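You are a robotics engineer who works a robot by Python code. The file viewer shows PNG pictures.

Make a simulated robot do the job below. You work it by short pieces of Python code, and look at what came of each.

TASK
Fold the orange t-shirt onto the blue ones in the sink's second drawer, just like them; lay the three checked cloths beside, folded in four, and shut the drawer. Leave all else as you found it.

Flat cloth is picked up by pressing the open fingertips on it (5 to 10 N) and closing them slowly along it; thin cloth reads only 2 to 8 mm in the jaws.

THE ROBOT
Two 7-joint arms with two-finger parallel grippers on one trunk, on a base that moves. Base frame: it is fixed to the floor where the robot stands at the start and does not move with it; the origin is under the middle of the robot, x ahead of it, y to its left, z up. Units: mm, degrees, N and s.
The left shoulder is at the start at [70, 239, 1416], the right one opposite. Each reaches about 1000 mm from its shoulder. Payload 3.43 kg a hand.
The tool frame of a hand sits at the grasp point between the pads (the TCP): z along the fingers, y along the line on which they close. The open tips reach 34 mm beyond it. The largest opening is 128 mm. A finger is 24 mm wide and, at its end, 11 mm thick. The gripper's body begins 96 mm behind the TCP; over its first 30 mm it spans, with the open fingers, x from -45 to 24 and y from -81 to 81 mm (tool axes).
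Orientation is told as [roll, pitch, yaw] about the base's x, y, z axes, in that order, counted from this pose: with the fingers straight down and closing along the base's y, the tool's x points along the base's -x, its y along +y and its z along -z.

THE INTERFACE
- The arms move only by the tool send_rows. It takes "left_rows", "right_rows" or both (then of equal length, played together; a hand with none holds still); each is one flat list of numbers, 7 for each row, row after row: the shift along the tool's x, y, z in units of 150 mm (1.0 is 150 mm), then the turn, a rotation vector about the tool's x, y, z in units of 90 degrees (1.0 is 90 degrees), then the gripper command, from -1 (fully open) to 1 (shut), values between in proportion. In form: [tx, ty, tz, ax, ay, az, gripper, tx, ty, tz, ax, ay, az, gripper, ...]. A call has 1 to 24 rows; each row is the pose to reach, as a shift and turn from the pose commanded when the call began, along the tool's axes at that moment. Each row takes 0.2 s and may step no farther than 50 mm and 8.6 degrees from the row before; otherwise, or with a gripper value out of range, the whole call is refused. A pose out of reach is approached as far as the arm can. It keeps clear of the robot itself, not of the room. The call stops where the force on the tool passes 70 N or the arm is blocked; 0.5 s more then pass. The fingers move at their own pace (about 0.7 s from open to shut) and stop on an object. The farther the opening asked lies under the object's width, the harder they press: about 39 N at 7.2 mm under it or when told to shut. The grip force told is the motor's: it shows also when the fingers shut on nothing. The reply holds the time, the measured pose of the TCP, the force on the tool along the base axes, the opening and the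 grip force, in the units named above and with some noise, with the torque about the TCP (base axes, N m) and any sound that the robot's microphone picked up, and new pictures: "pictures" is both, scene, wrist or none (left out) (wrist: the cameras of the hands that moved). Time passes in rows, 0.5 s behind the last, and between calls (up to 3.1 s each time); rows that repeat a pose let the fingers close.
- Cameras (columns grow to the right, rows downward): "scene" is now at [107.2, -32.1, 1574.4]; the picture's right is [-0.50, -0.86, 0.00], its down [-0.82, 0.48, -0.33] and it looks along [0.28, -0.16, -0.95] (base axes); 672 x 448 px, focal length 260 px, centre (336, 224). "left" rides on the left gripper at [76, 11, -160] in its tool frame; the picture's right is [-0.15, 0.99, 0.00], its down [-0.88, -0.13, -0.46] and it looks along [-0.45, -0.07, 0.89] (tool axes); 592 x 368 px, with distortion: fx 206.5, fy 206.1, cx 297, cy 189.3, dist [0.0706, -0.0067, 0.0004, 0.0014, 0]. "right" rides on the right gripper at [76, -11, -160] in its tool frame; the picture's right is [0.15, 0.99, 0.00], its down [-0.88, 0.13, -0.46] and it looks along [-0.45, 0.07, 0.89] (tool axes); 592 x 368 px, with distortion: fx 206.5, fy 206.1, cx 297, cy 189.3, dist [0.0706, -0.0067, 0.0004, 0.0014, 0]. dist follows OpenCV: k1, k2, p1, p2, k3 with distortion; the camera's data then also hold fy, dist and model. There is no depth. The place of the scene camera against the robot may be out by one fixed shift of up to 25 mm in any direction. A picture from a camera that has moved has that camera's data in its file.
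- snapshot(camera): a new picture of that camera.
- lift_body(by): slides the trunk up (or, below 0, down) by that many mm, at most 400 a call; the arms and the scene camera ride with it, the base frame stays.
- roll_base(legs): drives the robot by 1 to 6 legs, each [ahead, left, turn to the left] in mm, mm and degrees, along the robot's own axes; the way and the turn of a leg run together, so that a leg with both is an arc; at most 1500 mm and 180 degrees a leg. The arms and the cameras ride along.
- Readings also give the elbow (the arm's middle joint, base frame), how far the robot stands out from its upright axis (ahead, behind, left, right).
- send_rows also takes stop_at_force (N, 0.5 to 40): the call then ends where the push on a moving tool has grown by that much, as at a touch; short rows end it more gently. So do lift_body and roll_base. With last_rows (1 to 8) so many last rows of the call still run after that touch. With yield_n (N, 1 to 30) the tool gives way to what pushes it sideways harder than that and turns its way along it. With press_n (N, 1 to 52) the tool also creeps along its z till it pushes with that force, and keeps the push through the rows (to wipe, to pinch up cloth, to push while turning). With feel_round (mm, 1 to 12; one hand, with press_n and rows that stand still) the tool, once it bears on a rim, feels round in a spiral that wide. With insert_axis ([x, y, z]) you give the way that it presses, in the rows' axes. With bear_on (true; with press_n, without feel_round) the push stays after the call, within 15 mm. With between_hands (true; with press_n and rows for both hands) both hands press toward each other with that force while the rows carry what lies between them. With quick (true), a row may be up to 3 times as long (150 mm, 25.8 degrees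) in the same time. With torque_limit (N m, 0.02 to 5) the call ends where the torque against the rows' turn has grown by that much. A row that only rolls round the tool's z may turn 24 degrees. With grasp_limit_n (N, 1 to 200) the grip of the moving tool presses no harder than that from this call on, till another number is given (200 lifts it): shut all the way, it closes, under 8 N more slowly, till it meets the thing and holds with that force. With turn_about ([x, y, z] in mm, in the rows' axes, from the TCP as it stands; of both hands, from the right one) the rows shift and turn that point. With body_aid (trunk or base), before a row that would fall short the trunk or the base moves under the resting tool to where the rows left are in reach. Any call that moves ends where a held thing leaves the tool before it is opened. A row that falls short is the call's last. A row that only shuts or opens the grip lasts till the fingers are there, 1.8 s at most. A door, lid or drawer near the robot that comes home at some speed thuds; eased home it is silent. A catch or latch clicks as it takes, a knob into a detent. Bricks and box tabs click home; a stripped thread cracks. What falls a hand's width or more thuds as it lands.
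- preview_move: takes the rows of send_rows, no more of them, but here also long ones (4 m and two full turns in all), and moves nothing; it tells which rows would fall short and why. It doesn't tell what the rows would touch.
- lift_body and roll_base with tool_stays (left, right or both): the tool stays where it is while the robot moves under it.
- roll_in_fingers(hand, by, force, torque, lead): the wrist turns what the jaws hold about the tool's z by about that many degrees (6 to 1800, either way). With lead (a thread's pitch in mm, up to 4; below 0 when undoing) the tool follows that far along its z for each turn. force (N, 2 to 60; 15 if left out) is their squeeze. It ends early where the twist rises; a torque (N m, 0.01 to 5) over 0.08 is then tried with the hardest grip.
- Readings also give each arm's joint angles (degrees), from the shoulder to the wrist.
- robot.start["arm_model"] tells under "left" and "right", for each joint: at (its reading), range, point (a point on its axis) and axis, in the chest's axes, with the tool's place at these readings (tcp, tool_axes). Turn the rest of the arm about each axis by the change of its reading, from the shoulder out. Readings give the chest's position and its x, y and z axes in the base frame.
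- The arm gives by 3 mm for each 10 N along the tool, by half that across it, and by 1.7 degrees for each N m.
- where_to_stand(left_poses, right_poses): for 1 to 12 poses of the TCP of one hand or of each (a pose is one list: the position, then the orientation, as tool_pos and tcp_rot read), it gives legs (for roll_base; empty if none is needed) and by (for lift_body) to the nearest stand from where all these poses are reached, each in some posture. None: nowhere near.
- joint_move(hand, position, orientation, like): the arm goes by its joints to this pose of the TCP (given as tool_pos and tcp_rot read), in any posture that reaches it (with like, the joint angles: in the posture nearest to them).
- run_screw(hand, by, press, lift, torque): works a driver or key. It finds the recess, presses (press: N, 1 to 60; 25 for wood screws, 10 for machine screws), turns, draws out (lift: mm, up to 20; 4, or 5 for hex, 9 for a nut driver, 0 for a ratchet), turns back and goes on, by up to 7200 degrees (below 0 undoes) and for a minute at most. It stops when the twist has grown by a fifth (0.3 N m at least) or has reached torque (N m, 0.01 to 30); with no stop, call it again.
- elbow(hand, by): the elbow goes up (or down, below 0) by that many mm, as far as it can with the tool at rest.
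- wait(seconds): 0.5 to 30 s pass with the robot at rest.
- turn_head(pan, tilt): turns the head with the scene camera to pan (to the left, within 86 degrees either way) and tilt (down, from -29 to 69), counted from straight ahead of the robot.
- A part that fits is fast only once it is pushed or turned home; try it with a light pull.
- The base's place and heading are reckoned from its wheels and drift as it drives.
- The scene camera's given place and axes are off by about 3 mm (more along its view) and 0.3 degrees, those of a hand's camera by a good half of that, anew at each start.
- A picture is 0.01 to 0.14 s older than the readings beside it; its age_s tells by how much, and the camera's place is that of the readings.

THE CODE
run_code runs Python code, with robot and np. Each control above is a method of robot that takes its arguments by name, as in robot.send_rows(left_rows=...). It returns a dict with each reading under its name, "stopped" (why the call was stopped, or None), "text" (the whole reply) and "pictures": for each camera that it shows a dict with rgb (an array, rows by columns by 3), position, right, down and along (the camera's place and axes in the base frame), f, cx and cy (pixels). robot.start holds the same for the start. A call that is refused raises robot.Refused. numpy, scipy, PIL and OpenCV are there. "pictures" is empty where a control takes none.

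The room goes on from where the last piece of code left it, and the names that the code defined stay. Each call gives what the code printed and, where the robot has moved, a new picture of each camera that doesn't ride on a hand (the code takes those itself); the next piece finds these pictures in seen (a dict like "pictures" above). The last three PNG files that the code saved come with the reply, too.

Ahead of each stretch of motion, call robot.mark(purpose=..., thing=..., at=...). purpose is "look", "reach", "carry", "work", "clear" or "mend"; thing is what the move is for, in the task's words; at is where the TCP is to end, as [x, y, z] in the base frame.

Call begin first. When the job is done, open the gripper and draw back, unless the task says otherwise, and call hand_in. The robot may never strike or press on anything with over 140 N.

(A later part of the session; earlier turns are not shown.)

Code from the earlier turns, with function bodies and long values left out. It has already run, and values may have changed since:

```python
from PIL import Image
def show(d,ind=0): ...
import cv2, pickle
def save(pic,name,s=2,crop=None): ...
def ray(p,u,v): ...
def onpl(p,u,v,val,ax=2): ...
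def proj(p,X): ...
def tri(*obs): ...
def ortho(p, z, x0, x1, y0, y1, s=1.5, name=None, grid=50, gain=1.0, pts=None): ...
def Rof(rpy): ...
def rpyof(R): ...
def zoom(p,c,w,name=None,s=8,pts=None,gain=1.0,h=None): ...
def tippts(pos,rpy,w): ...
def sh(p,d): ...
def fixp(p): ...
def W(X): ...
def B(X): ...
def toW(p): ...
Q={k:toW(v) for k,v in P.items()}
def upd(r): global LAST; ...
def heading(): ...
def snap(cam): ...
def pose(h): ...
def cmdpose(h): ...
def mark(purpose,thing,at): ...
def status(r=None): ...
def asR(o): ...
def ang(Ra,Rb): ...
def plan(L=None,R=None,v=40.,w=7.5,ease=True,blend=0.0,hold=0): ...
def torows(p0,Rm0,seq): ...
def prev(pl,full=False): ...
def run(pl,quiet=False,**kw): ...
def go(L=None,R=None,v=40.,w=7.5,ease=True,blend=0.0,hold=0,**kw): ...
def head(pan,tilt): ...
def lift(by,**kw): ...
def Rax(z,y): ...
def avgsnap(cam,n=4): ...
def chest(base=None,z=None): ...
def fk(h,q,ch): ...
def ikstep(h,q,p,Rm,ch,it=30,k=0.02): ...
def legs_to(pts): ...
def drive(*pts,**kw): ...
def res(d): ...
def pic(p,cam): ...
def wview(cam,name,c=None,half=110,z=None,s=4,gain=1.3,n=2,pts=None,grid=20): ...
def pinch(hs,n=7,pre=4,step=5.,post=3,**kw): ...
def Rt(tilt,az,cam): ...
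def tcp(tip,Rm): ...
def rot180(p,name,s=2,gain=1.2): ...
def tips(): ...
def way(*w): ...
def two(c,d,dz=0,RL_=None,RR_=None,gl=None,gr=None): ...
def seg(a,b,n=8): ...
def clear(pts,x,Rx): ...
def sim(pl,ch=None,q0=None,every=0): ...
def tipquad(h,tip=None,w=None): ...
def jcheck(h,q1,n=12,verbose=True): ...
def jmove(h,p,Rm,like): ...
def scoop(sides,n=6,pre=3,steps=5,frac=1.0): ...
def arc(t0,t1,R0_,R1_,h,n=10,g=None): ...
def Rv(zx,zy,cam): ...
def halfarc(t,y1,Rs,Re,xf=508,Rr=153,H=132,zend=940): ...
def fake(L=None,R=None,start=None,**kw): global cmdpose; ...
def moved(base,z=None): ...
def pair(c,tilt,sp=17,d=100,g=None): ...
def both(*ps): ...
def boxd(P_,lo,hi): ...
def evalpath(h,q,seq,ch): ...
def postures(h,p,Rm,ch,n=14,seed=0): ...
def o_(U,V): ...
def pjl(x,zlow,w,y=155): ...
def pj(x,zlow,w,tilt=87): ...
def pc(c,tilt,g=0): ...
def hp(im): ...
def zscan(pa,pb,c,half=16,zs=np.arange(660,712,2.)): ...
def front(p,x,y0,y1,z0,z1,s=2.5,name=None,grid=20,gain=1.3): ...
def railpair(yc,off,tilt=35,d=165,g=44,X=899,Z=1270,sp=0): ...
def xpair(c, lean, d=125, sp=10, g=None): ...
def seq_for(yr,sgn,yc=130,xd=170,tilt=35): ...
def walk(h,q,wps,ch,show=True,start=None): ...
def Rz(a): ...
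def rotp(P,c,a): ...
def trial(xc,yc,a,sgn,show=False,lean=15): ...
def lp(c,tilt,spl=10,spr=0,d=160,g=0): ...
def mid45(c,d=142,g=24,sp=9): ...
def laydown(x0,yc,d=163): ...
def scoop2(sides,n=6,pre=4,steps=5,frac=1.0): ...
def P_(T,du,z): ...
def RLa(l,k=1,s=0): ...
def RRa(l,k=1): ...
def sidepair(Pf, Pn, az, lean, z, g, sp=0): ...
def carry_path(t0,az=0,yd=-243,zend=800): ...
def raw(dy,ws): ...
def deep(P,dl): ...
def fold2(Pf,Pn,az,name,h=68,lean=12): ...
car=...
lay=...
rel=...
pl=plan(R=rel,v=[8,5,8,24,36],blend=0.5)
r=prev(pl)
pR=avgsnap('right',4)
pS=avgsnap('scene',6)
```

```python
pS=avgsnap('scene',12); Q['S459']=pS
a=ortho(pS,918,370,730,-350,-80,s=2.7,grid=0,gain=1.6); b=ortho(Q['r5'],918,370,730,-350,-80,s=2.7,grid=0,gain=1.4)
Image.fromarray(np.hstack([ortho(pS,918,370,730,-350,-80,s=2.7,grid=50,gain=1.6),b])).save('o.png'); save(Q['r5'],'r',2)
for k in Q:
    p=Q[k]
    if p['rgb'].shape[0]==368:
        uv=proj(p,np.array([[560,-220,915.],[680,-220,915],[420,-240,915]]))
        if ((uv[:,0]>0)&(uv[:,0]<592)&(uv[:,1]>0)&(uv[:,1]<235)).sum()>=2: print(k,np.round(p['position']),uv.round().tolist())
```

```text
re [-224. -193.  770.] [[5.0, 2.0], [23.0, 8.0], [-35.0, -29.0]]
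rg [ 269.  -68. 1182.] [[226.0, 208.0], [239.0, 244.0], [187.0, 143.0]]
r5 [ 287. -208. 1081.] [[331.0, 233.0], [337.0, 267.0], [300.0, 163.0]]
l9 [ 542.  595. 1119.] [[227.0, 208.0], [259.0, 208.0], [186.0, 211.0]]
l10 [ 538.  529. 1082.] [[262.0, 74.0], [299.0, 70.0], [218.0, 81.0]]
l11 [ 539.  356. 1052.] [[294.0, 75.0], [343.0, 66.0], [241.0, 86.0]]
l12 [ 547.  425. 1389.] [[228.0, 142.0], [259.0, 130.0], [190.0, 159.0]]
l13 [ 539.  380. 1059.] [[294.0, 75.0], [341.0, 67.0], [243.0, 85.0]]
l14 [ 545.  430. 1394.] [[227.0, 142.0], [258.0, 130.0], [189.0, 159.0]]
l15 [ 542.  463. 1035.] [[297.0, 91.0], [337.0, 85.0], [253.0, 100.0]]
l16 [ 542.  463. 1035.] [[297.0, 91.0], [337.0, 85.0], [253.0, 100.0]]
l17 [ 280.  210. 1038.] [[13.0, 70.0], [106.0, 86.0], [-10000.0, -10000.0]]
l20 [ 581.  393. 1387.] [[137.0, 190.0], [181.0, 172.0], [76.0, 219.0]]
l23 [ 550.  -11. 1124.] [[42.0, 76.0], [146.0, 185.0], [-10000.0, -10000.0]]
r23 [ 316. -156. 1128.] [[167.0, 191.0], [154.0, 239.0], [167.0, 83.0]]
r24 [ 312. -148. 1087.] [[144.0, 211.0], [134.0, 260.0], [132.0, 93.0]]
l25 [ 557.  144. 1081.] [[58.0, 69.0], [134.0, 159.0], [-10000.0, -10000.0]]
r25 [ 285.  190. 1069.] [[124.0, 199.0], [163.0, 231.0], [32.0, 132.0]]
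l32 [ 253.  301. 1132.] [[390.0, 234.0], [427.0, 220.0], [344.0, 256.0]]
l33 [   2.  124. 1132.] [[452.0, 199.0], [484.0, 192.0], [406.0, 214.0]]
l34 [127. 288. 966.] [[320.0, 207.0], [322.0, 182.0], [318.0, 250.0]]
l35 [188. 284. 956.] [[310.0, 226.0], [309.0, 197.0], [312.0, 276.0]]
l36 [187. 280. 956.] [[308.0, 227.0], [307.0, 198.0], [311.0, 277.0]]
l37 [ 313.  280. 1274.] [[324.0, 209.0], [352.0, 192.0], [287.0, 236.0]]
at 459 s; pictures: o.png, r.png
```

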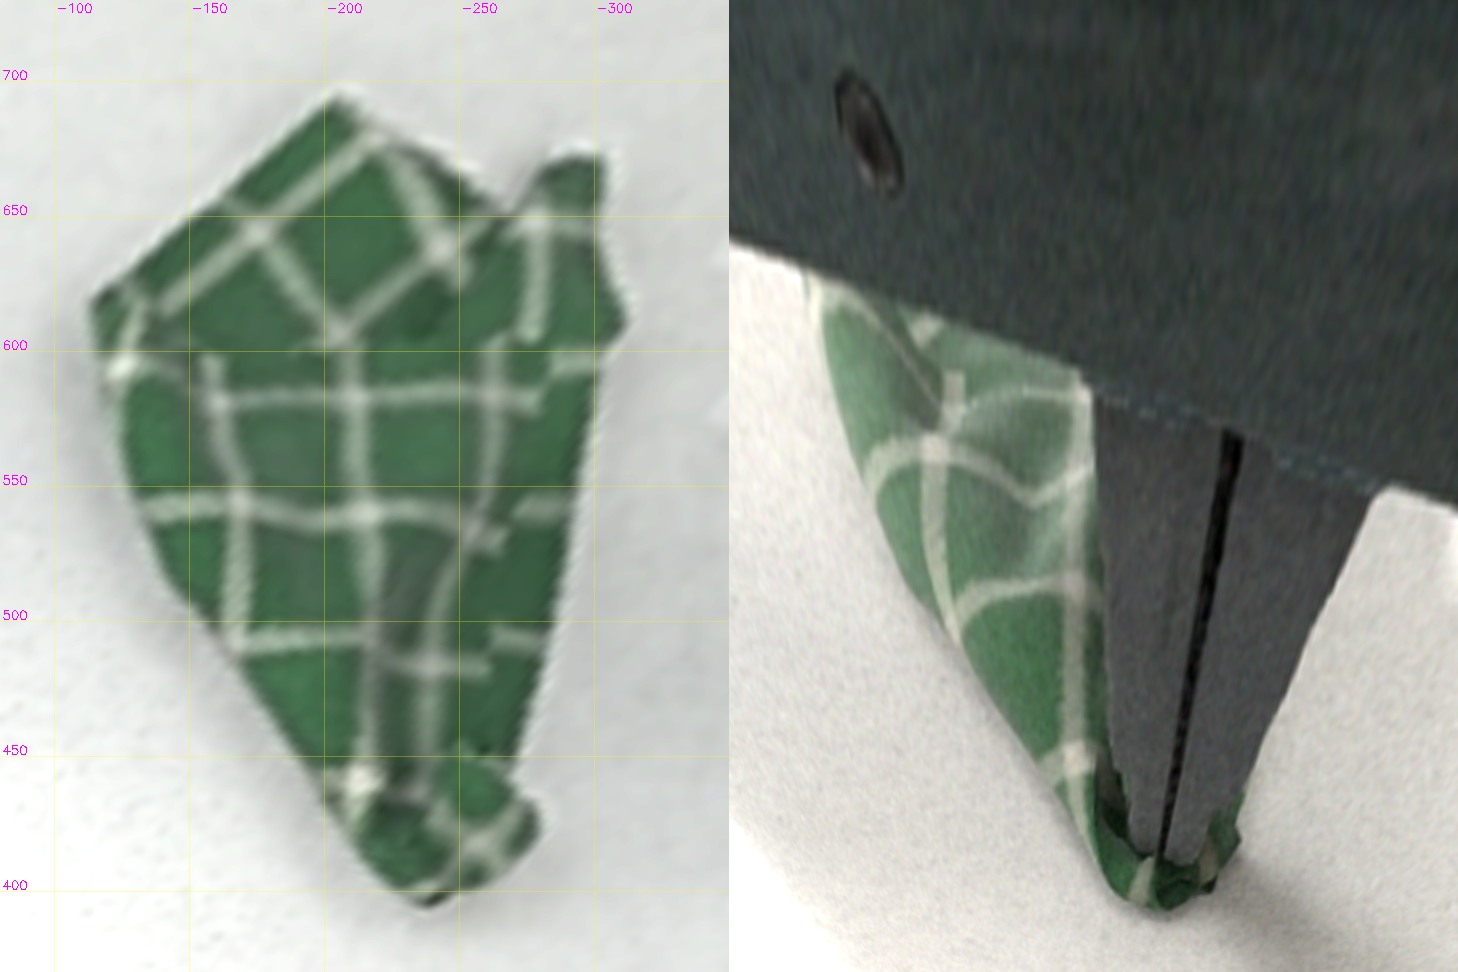

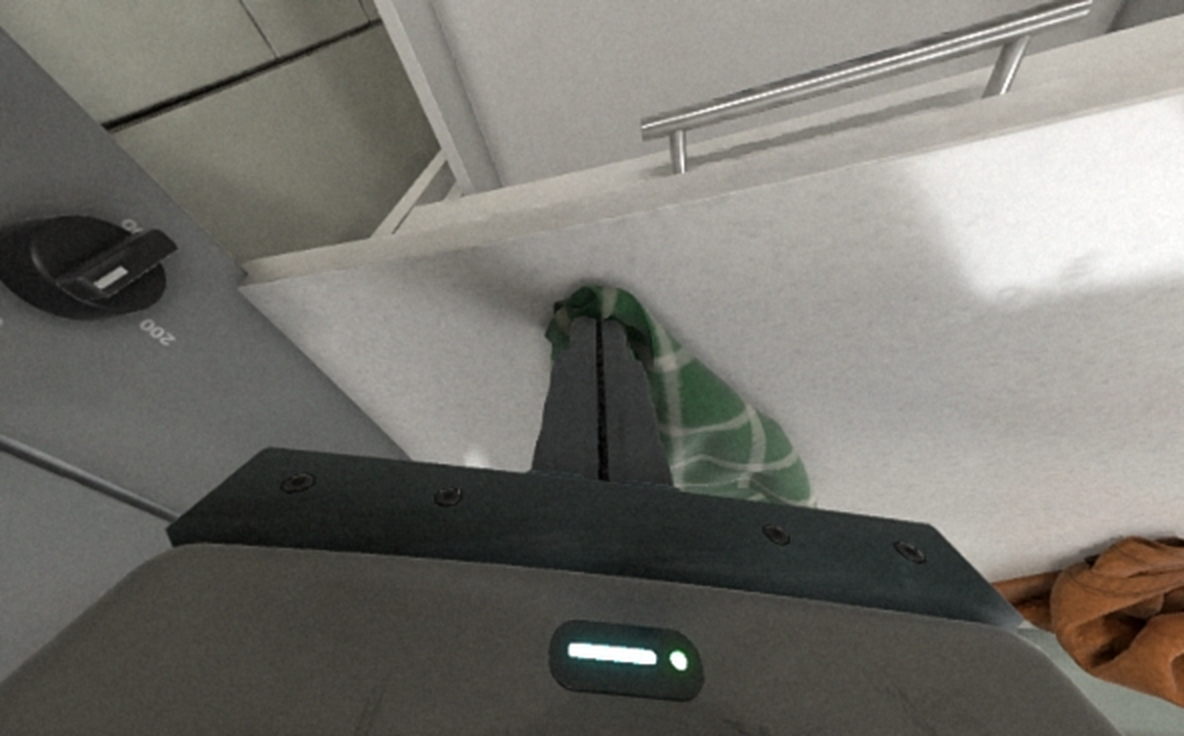

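```python
w1=way(((205,-195,905),Rv(5,0,262),50),((310,-160,995),Rv(3,0,235),70),((450,-180,1015),Rv(3,-4,200),90),((590,-210,1005),Rv(3,-4,180),100))
pl=plan(R=w1,v=42,blend=1.2); sim(pl,every=3); r=prev(pl)
```

```text
r 0 [ 138. -228.  830.] err 0 0 elb [ -55. -303. 1354.] sw 520 [  35   78 -102  105   33  -27  -45]
r 3 [ 199. -198.  928.] err 0 0 elb [ -51. -311. 1385.] sw 447 [ 47  81 -98 120  49 -48 -48]
r 6 [ 279. -170. 1004.] err 0 0 elb [  -7. -316. 1378.] sw 423 [ 56  76 -90 124  61 -65 -28]
r 9 [ 365. -167. 1037.] err 0 0 elb [  62. -312. 1361.] sw 458 [ 61  67 -85 118  66 -75  -7]
r 12 [ 455. -180. 1046.] err 0 0 elb [ 137. -294. 1344.] sw 525 [ 64  56 -82 105  68 -80  10]
r 15 [ 569. -203. 1040.] err 0 0 elb [ 229. -252. 1330.] sw 631 [ 67  43 -79  80  70 -80  15]
r 16 [ 588. -208. 1039.] err 0 0 elb [ 246. -241. 1329.] sw 650 [ 68  40 -79  75  70 -80  15]
  max err 0 clear {'ovenhandle': 59, 'oven': 80}
every row is in reach
at 459 s; pictures: scene
```

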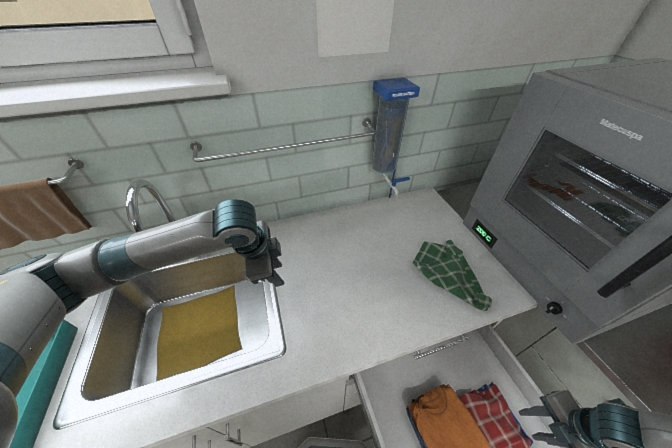

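```python
mark('reach','green checked cloth',w1[-1][0]); run(pl)
pR=avgsnap('right',6); Q['Rg1']=pR
ortho(pR,918,400,730,-350,-80,s=3.2,grid=50,gain=1.6,name='o'); zoom(pR,(296,140),280,'r',s=4,gain=1.6,h=230)
```

```text
> right joints allow a turn about the tool's z of: [160.0, -190.0]
L [ 593.2  336.  1093.2] rpy [ 12.6  -8.8 -95.8] w 40.5 gf 0.0 F [-0.2 -0.2  1. ] elb [ 542.  711. 1262.] q [ 53  42 -66 126  53 -94  -1]
R [ 589.3 -204.9 1038.9] rpy [-3.9 -2.6  0.3] w 98.9 gf 0.1 F [-0.1  0.2  0. ] elb [ 244. -243. 1331.] q [ 68  40 -79  76  70 -81  16]
t 462.7 base [ 45. 356.] -20.1 chest z 1455.2
at 463 s; pictures: scene, o.png, r.png
```

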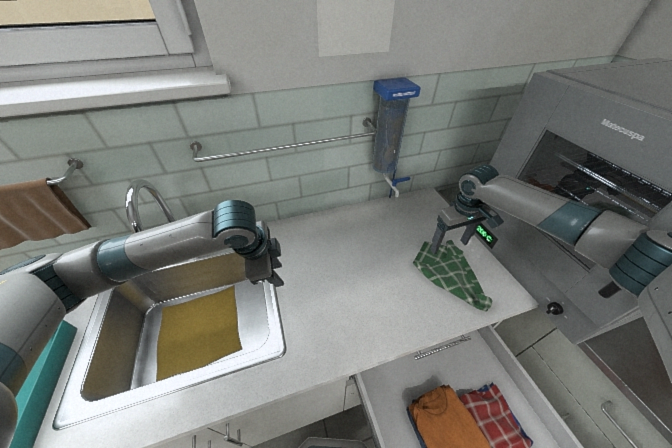

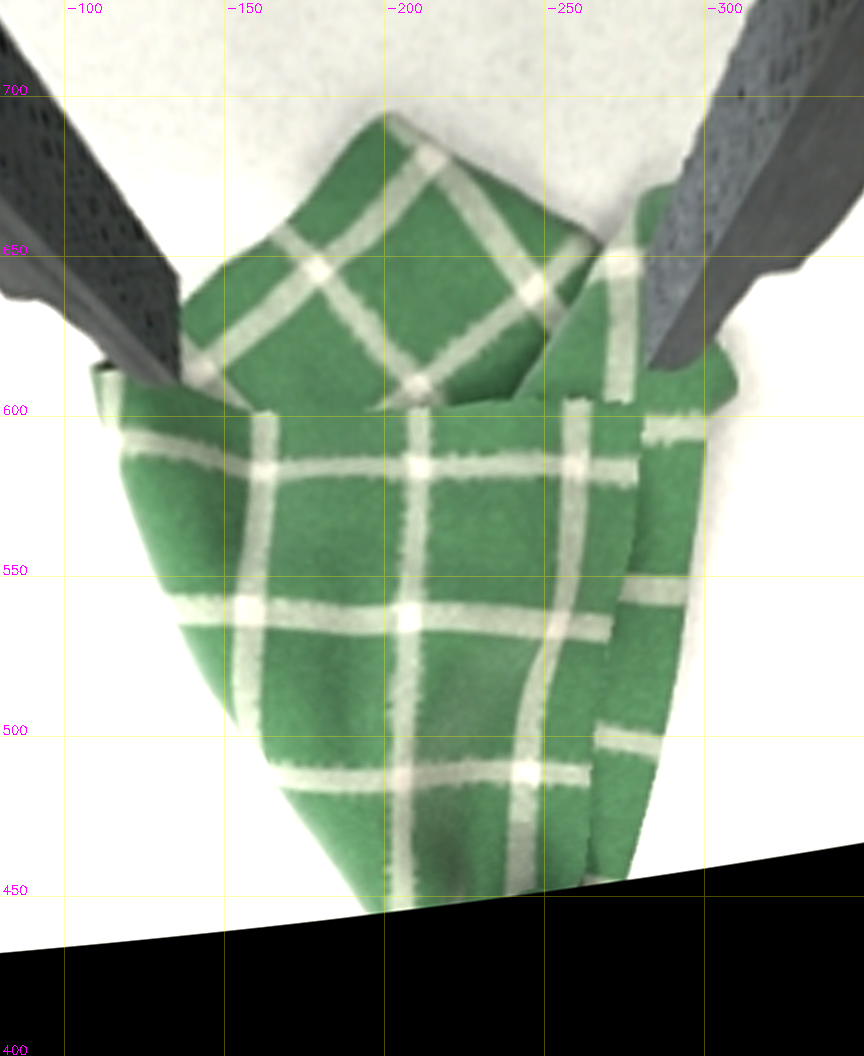

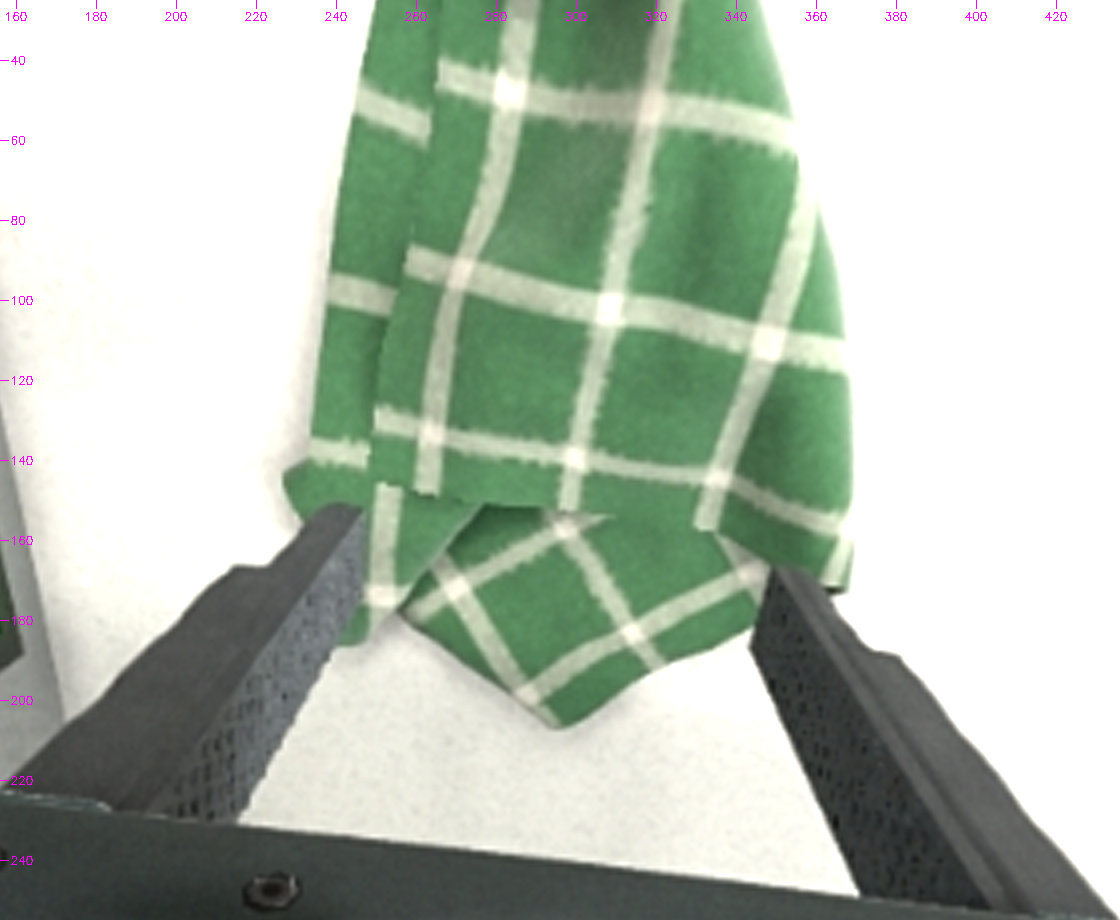

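```python
def crosspt(p,X,z=918,half=9):
    # refine a stripe crossing as the brightness peak near X on plane z
    im=ortho(p,z,X[0]-half,X[0]+half,X[1]-half,X[1]+half,s=3,grid=0).astype(np.float32); g=cv2.GaussianBlur(im[...,0]+im[...,2],(0,0),7)
    i,j=np.unravel_index(g.argmax(),g.shape); P=np.array([X[0]+half-i/3,X[1]+half-j/3,z]); return proj(p,P)
A1,A2,A3=Q['Rg1'],Q['S459'],Q['S294']
for nm,a,b,c in [('A1',(585,-260),(583,-262),(587,-264)),('A2',(584,-211),(583,-211),(586,-214)),('A3',(583,-162),(581,-160),(584,-162)),('B1',(534,-254),(535,-254),(536,-257)),('B2',(537,-208),(540,-215),(547,-215)),('B3',(539,-158),(543,-168),(552,-166)),('C1',(489,-244),(483,-239),(483,-243)),('bot',(647,-179),(644,-175),(646,-178)),('bot2',(609,-211),(606,-206),(608,-210)),('bot3',(640,-248),(638,-243),(640,-247)),('rf',(648,-274),(648,-278),(652,-280))]:
    print(nm,tri((A1,*crosspt(A1,a)),(A2,*crosspt(A2,b)),(A3,*crosspt(A3,c,914))))
zoom(A1,(262,150),70,'r',s=13,gain=1.6)
```

```text
A1 (array([ 583.1, -260.2,  920.2]), [array([-0.7, -0.8]), array([-0.2, -0.1]), array([-0.2, -0.1])])
A2 (array([ 583.6, -211.7,  916.7]), [array([-0.4, -0.7]), array([-0.2,  0. ]), array([-0.1, -0.1])])
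A3 (array([ 582.9, -163.3,  913.7]), [array([-0.5, -0.8]), array([-0.1,  0.1]), array([-0.2, -0.2])])
B1 (array([ 533.8, -254.2,  917.8]), [array([-0.6, -0.4]), array([-0. ,  0.1]), array([-0.2, -0.1])])
B2 (array([ 535.2, -208.3,  927.8]), [array([-0.5, -0.7]), array([-0.2,  0. ]), array([-0.1, -0.1])])
B3 (array([ 537.3, -160.1,  931. ]), [array([-0.3, -0.5]), array([-0.1,  0.1]), array([-0.1, -0.1])])
C1 (array([ 487.8, -246.1,  908.6]), [array([-0.1, -0.3]), array([-0.1, -0. ]), array([ 0., -0.])])
bot (array([ 647.8, -179.2,  912.2]), [array([-0.2, -0.3]), array([ 0., -0.]), array([-0.1, -0.1])])
bot2 (array([ 612.7, -211.2,  909.2]), [array([-0.4, -0.7]), array([-0. , -0.1]), array([-0.2, -0. ])])
bot3 (array([ 642.6, -248.3,  911.7]), [array([-0.5, -0.4]), array([0., 0.]), array([-0.2, -0.1])])
rf (array([ 640.7, -266.5,  931.9]), [array([2.6, 0.2]), array([-0.5, -0.3]), array([1.3, 0. ])])
at 463 s; pictures: r.png
```

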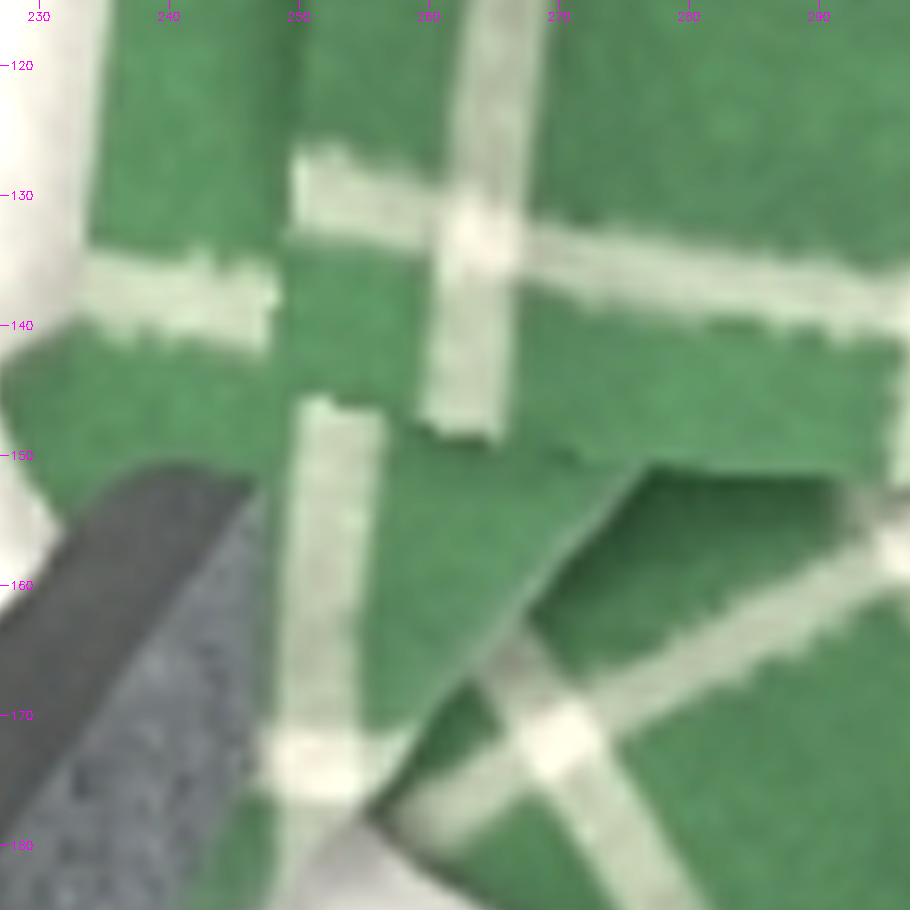

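```python
RG=Rv(0,0,270)
w1=way(((590,-192,960),Rv(0,-3,255),50),((590,-190,940),RG,38))
pl=plan(R=w1,v=24,w=8.4,blend=0.5); sim(pl); 
dr=way(((590,-190,913),RG,0),((560,-140,945),RG,0),((530,-60,935),RG,0),((540,230,930),RG,0))
sim(fake(R=dr,start={'right':w1[-1][:2]}),q0={'right':sim(pl)['right']})
r=prev(pl)
if 'every row is in reach' in r['text']:
    mark('reach','green checked cloth',[590,-190,947]); run(pl)
    pR=avgsnap('right',3); Q['Rg2']=pR
    ortho(pR,916,500,700,-320,-100,s=4,grid=20,gain=1.5,name='o',pts=tipquad('right'))
```

```text
r 11 [ 590. -190.  974.] err 0 0 elb [ 270. -221. 1315.] sw 680 [ 67  36 -87  66  77 -73 -79]
  max err 0 clear {'ovenhandle': 61, 'oven': 100}
r 11 [ 590. -190.  974.] err 0 0 elb [ 270. -221. 1315.] sw 680 [ 67  36 -87  66  77 -73 -79]
  max err 0 clear {'ovenhandle': 61, 'oven': 100}
r 14 [540. 230. 964.] err 0 0 elb [ 369.  -58. 1250.] sw 584 [ 62   9 -92  92  62 -84 -26]
  max err 0 clear {'ovenhandle': 67, 'oven': 107}
every row is in reach
  > right joints allow a turn about the tool's z of: [320.0, -90.0]
L [ 593.6  336.2 1092.9] rpy [ 12.6  -8.8 -95.8] w 40.5 gf 0.0 F [-0.6 -0.3  1.1] elb [ 542.  711. 1263.] q [ 53  42 -67 126  53 -93  -1]
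R [ 590.9 -190.9  973.6] rpy [-0.3  0.1 90.1] w 37.7 gf 0.2 F [-0.3  0.4  0.7] elb [ 265. -223. 1317.] q [ 67  36 -87  67  77 -73 -78]
t 465.9 base [ 45. 356.] -20.1 chest z 1455.7
at 466 s; pictures: scene, o.png
```

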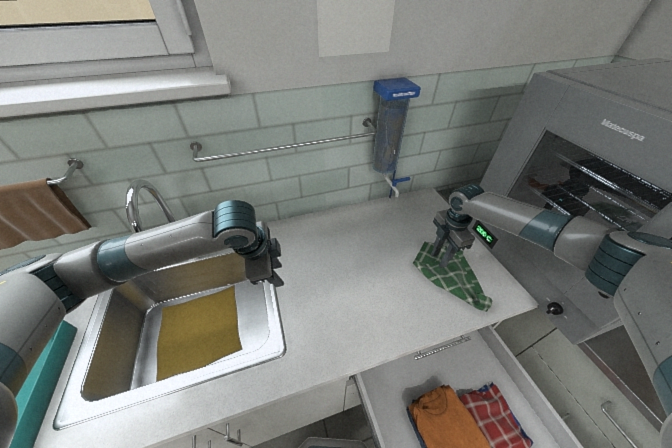

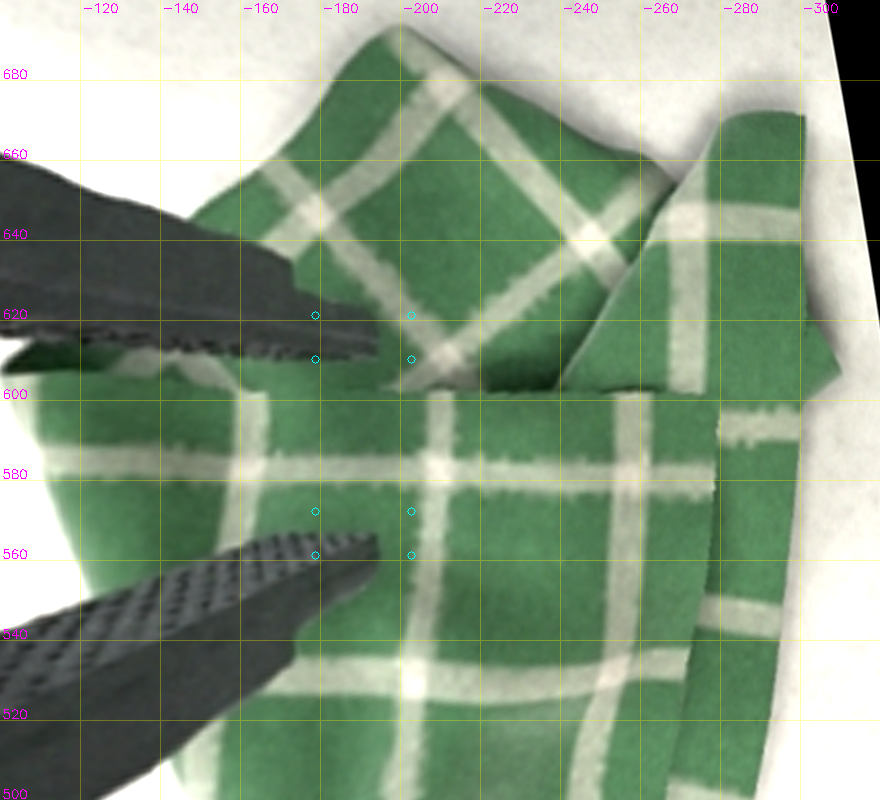

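```python
go(R=way(((589,-189,917),RG,38)),v=16,quiet=True)
r=scoop2({'right':1},n=6,steps=6)
mark('work','green checked cloth',[565,-165,975])
go(R=way(((567,-172,938),RG,0)),v=14)
pR=avgsnap('right',3); pS=avgsnap('scene',4)
Image.fromarray(np.hstack([ortho(p,916,380,720,-340,-60,s=2.4,grid=50,gain=1.5) for p in (pS,pR)])).save('o.png'); zoom(pR,(300,130),200,'r',s=5,gain=1.5,h=180)
```

```text
touch {'right': (array([ 589. , -188.7,  912.2]), np.float64(6.2))}
  > right joints allow a turn about the tool's z of: [320.0, -90.0]
L [ 593.5  336.6 1092.9] rpy [ 12.6  -8.8 -95.8] w 40.5 gf 0.1 F [-0.2 -0.   1. ] elb [ 542.  711. 1263.] q [ 53  42 -67 126  53 -93  -1]
R [ 572.2 -188.3  946.1] rpy [-0.1  0.1 89.9] w 5.1 gf 5.0 F [1.8 0.9 6.5] elb [ 253. -226. 1302.] q [ 64  38 -87  68  75 -71 -77]
t 469.6 base [ 45. 356.] -20.1 chest z 1455.7
  > right joints allow a turn about the tool's z of: [250.0, -100.0]
L [ 593.6  336.1 1093. ] rpy [ 12.6  -8.8 -95.8] w 40.5 gf 0.1 F [ 0.4 -0.1  0.6] elb [ 542.  711. 1263.] q [ 53  42 -66 126  53 -93  -1]
R [ 565.8 -172.5  971.7] rpy [ 0.1  0.1 89.9] w 2.4 gf 39.3 F [-0.1  0.2  0. ] elb [ 246. -235. 1314.] q [ 66  39 -87  75  75 -74 -73]
t 471.1 base [ 45. 356.] -20.1 chest z 1455.7
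at 471 s; pictures: scene, o.png, r.png
```

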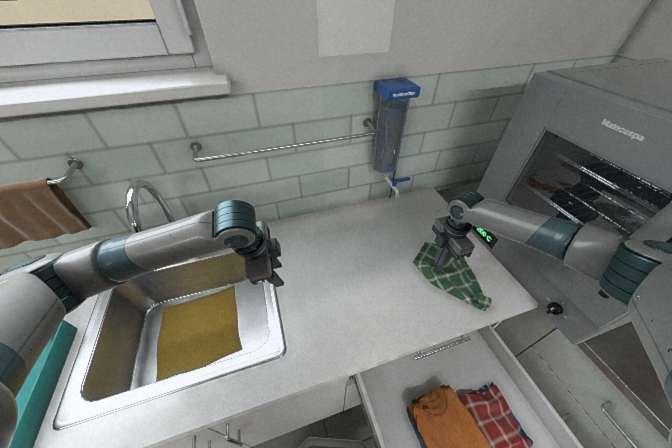

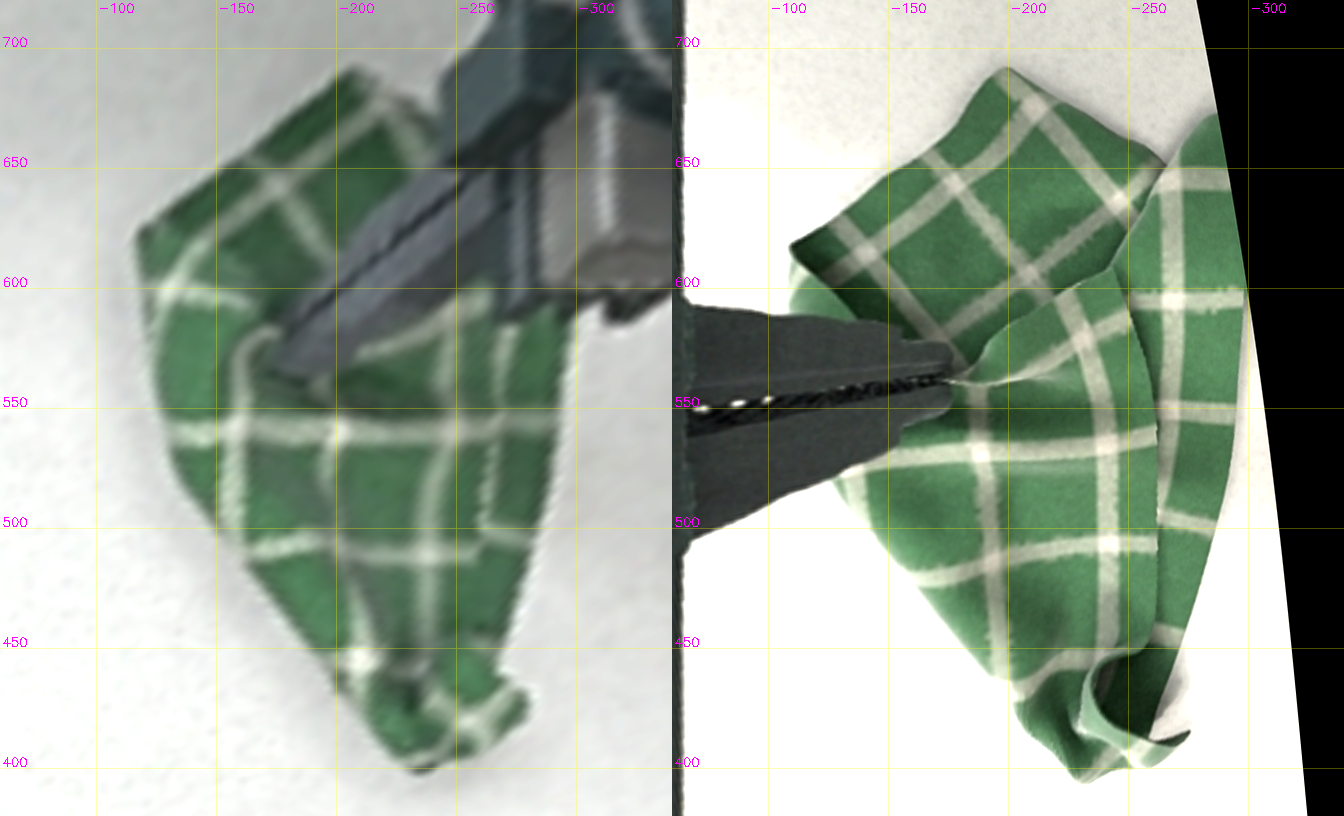

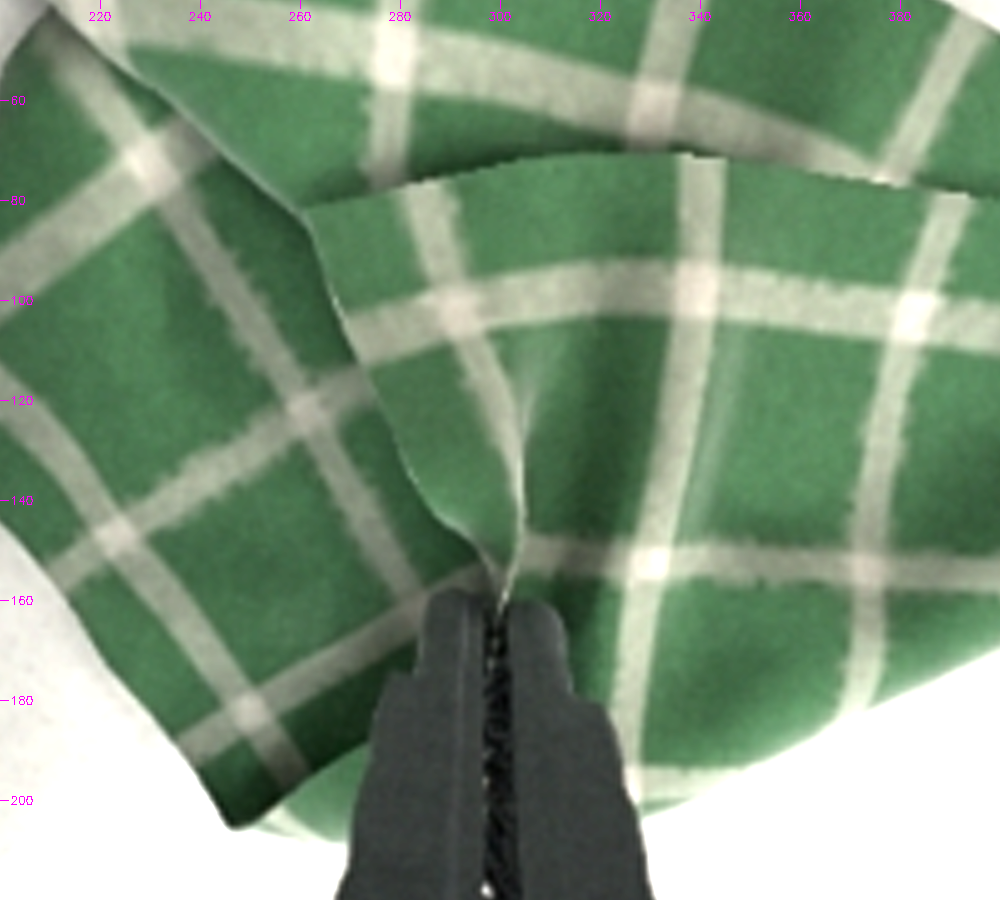

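```python
Rw_=way(((556,-115,948),RG,0),((532,-40,940),RG,0),((532,100,932),RG,0),((532,232,930),RG,0))
Lw=way(((615,345,1060),Rv(10,-9,75),40),((635,365,1060),Rv(8,-8,55),40),((670,385,1055),Rv(4,-6,25),40),((700,390,1045),Rv(0,-6,0),40))
pl=plan(L=Lw,R=Rw_,v=28,blend=1.0); sim(pl); r=prev(pl)
if 'every row is in reach' in r['text']:
    mark('carry','green checked cloth',Rw_[-1][0]); run(pl)
    pR=avgsnap('right',3); pS=avgsnap('scene',4); pL=avgsnap('left',3)
    Image.fromarray(np.hstack([ortho(p,916,350,750,-20,300,s=1.6,grid=50,gain=1.5) for p in (pS,pR,pL)])).save('o.png'); save(pR,'r',2)
```

```text
l 15 [ 700.  394. 1079.] err 0 0 elb [ 566.  728. 1329.] sw 544 [  65   47  -76  100   74  -83 -108]
  max err 0 clear {'tap': 83, 'rail': 99}
r 15 [532. 232. 964.] err 0 0 elb [ 365.  -59. 1245.] sw 578 [ 61  10 -92  93  61 -85 -25]
  max err 1 clear {'ovenhandle': 67, 'oven': 107}
  arm-arm axis dist 203
every row is in reach
  > left joints allow a turn about the tool's z of: [60.0, -290.0]
  > right joints allow a turn about the tool's z of: [230.0, -150.0]
L [ 700.9  394.4 1077.6] rpy [ 6.000e+00 -1.000e-01  1.798e+02] w 40.5 gf 0.1 F [0.3 0.3 0.1] elb [ 563.  730. 1330.] q [  65   47  -76  101   74  -83 -108]
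R [531.  231.9 964.9] rpy [-0.1 -0.1 89.9] w 2.4 gf 39.2 F [0.1 0.4 0.1] elb [ 362.  -61. 1245.] q [ 60  10 -92  94  60 -86 -24]
t 475.9 base [ 45. 356.] -20.1 chest z 1455.5
at 476 s; pictures: scene, o.png, r.png
```

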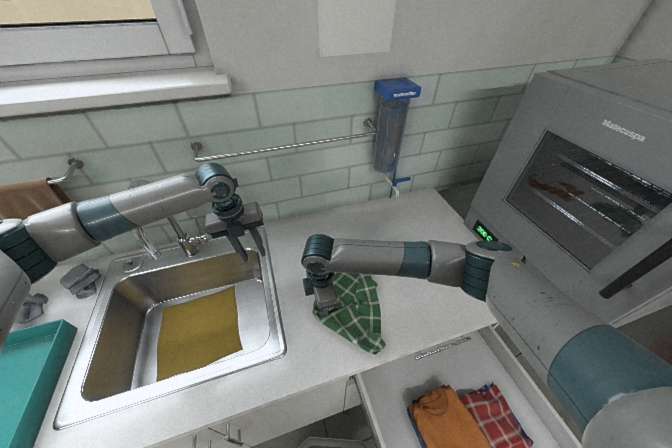

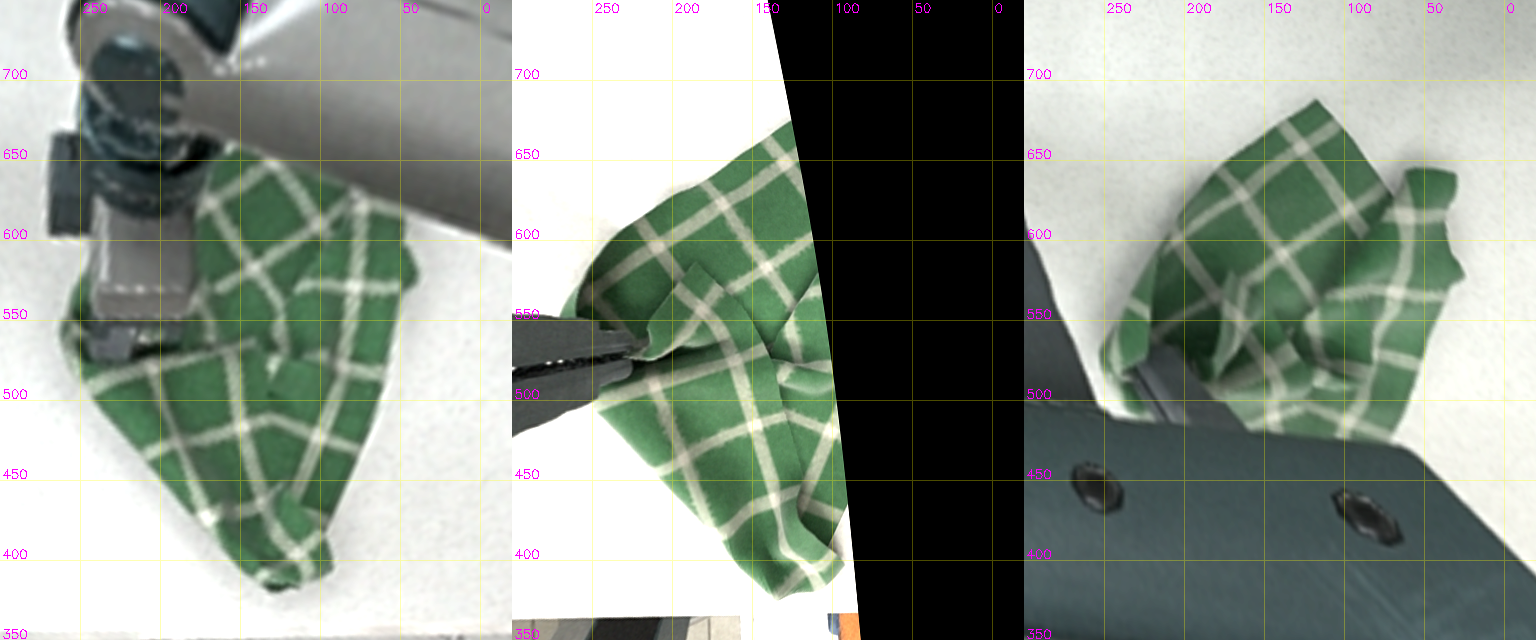

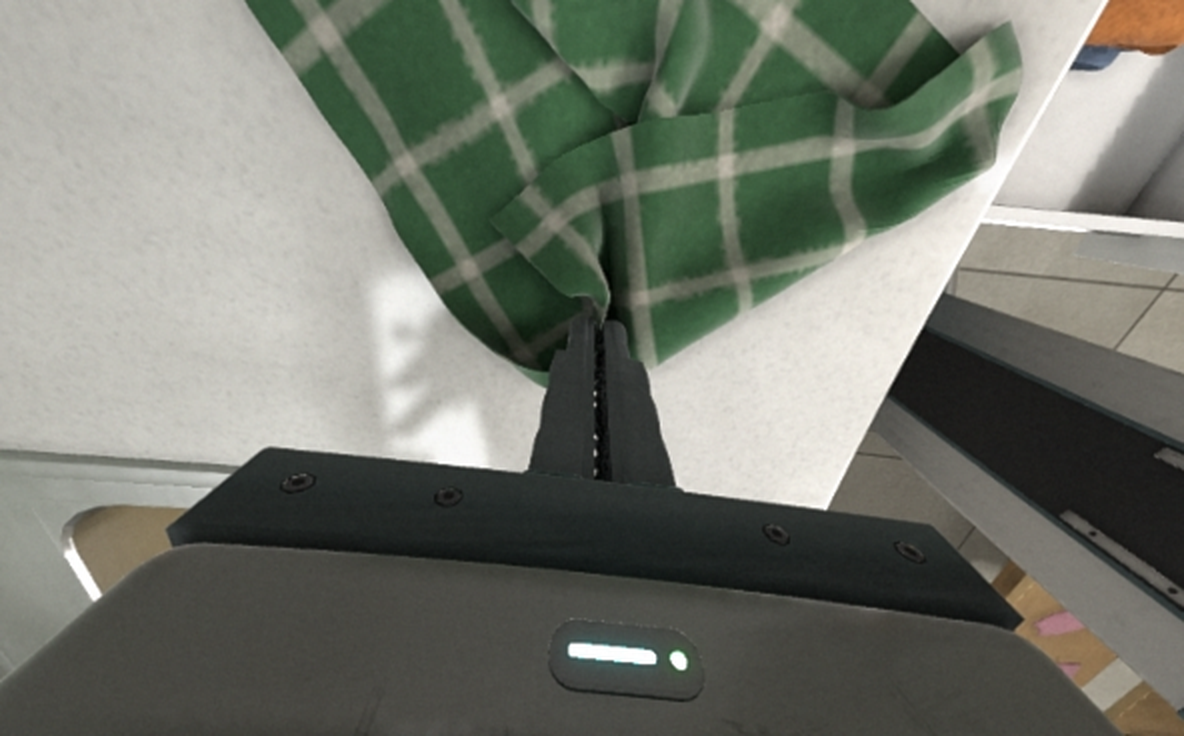

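```python
Rw_=way(((533,233,922),RG,0),((549,236,923),RG,34),((556,232,962),RG,38),((620,120,1005),Rv(0,4,285),38),((690,15,1005),Rv(4,6,300),38))
l0=cmdpose('left')+(40,)
Lw=[l0,l0,l0]+way(((650,330,1020),Rv(0,-4,4),40),((552,180,962),Rv(0,0,10),38))
pl=plan(L=Lw,R=Rw_,v=[8,9,22,36,36],blend=0.6); sim(pl); r=prev(pl)
if 'every row is in reach' in r['text']:
    mark('reach','green checked cloth',Lw[-1][0]); run(pl)
    pR=avgsnap('right',3); pS=avgsnap('scene',4); pL=avgsnap('left',4); Q['Lg3']=pL
    Image.fromarray(np.hstack([ortho(p,916,350,750,-20,300,s=1.6,grid=50,gain=1.5) for p in (pS,pR,pL)])).save('o.png'); ortho(pL,915,470,640,90,270,s=5,grid=20,gain=1.6,name='z',pts=tipquad('left'))
```

```text
l 14 [552. 180. 996.] err 0 0 elb [ 567.  518. 1246.] sw 566 [ 60  16 -84  96  61 -90 -72]
  max err 0 clear {'tap': 79, 'rail': 98}
r 14 [ 688.   11. 1039.] err 0 0 elb [ 360. -135. 1326.] sw 677 [ 71  20 -84  67  78 -76 -94]
  max err 0 clear {}
  arm-arm axis dist 155
every row is in reach
  > left joints allow a turn about the tool's z of: [110.0, -270.0]
  > right joints allow a turn about the tool's z of: [310.0, -70.0]
L [551.3 178.8 996.2] rpy [   0.     0.  -169.8] w 37.4 gf 0.1 F [ 0.3  0.3 -0.7] elb [ 566.  519. 1249.] q [ 60  17 -84  97  61 -90 -72]
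R [ 688.7   10.4 1038.3] rpy [ -6.3  -3.2 120.3] w 37.7 gf 0.0 F [ 0.1  0.5 -0.3] elb [ 357. -137. 1325.] q [ 71  20 -84  67  77 -77 -93]
t 479.6 base [ 45. 356.] -20.1 chest z 1455.2
at 480 s; pictures: scene, o.png, z.png
```

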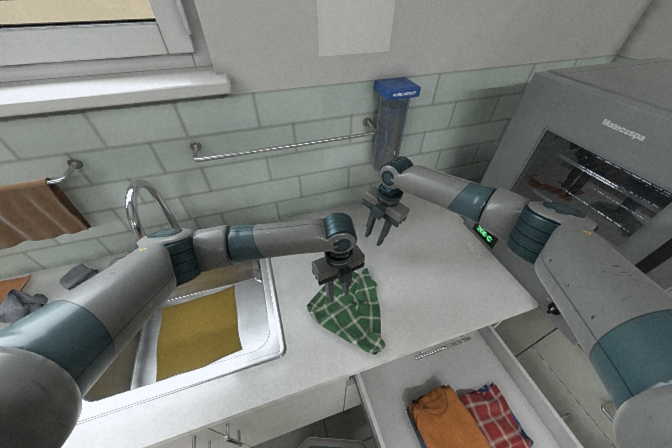

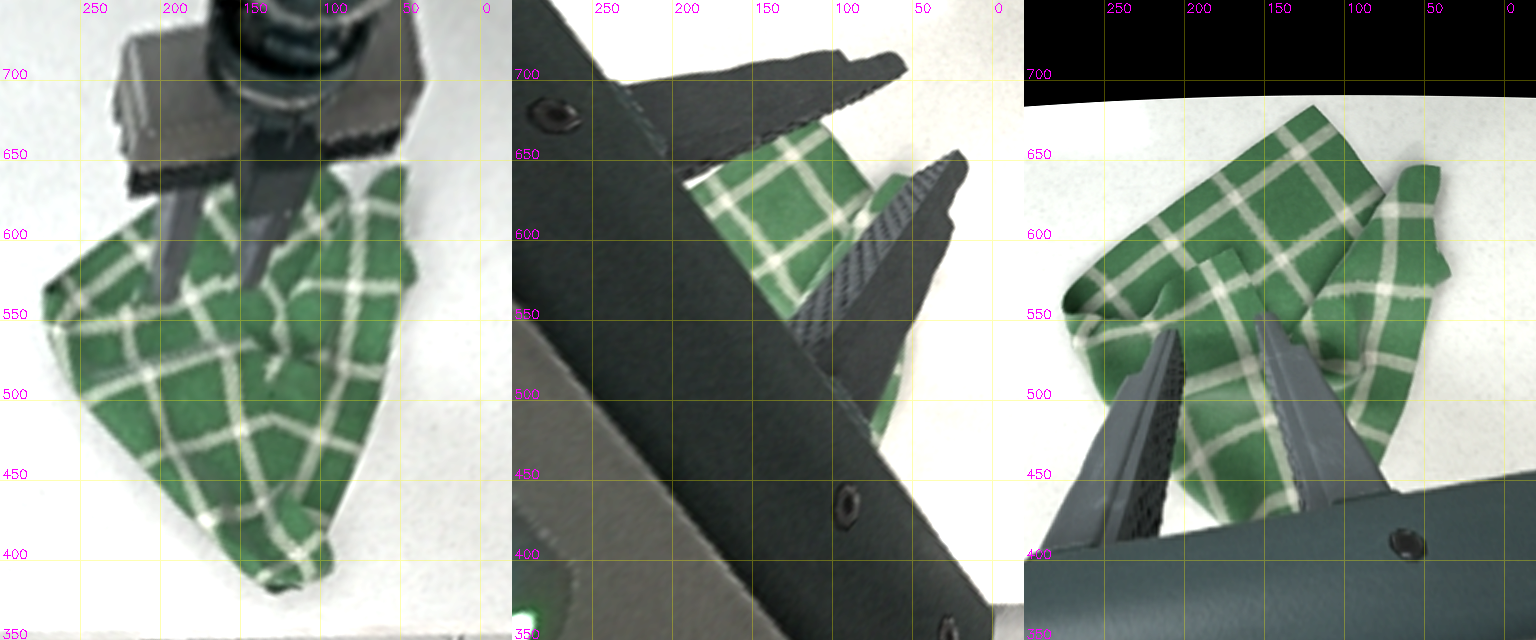

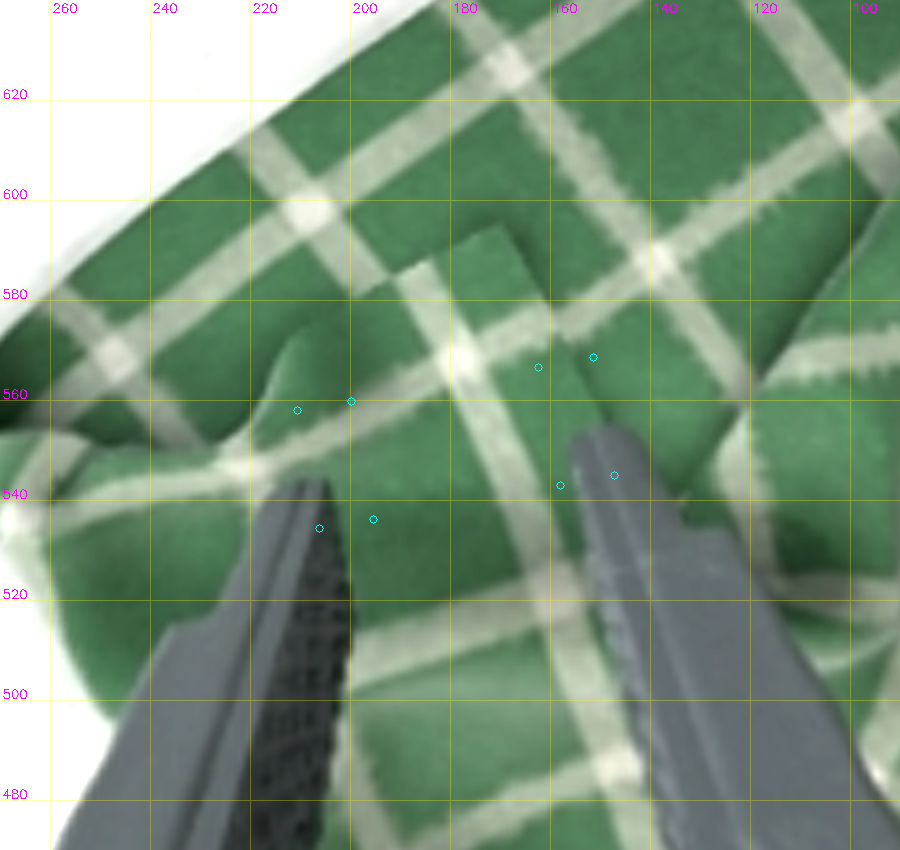

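```python
RA=Rv(0,0,28)
pl=plan(L=way(((574,172,935),RA,38),((574.4,171.6,917),RA,38)),v=16); r=prev(pl); mark('reach','green checked cloth',[574,172,947]); run(pl,quiet=True)
r=scoop2({'left':-1},n=6,steps=6)
mark('work','green checked cloth',[545,215,985])
go(L=way(((555,202,942),RA,0)),v=16)
pL=avgsnap('left',3); zoom(pL,(300,130),220,'l',s=4.5,gain=1.6,h=190)
```

```text
every row is in reach
touch {'left': (array([575.2, 172.3, 912.3]), np.float64(6.6))}
  > left joints allow a turn about the tool's z of: [120.0, -260.0]
L [567.3 186.7 946.4] rpy [ 1.000e-01 -1.000e-01 -1.522e+02] w 2.4 gf 39.1 F [ 0.6 -1.8  6.9] elb [ 549.  525. 1219.] q [ 55  17 -82  91  57 -87 -60]
R [ 687.8    9.9 1038.1] rpy [ -6.3  -3.3 120.3] w 37.7 gf 0.0 F [ 0.2  0.8 -0.2] elb [ 357. -137. 1325.] q [ 71  20 -83  67  77 -77 -94]
t 484.4 base [ 45. 356.] -20.1 chest z 1455.2
  > left joints allow a turn about the tool's z of: [120.0, -250.0]
L [554.4 203.3 976.2] rpy [-1.000e-01 -1.000e-01 -1.522e+02] w 2.4 gf 38.9 F [-0.5 -0.4 -0.7] elb [ 555.  543. 1228.] q [ 56  20 -81  98  58 -91 -56]
R [ 688.2   10.1 1038.1] rpy [ -6.3  -3.3 120.3] w 37.7 gf 0.0 F [ 0.1  0.7 -0.3] elb [ 357. -137. 1325.] q [ 71  20 -83  67  77 -77 -94]
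t 485.8 base [ 45. 356.] -20.1 chest z 1455.2
at 486 s; pictures: scene, l.png
```

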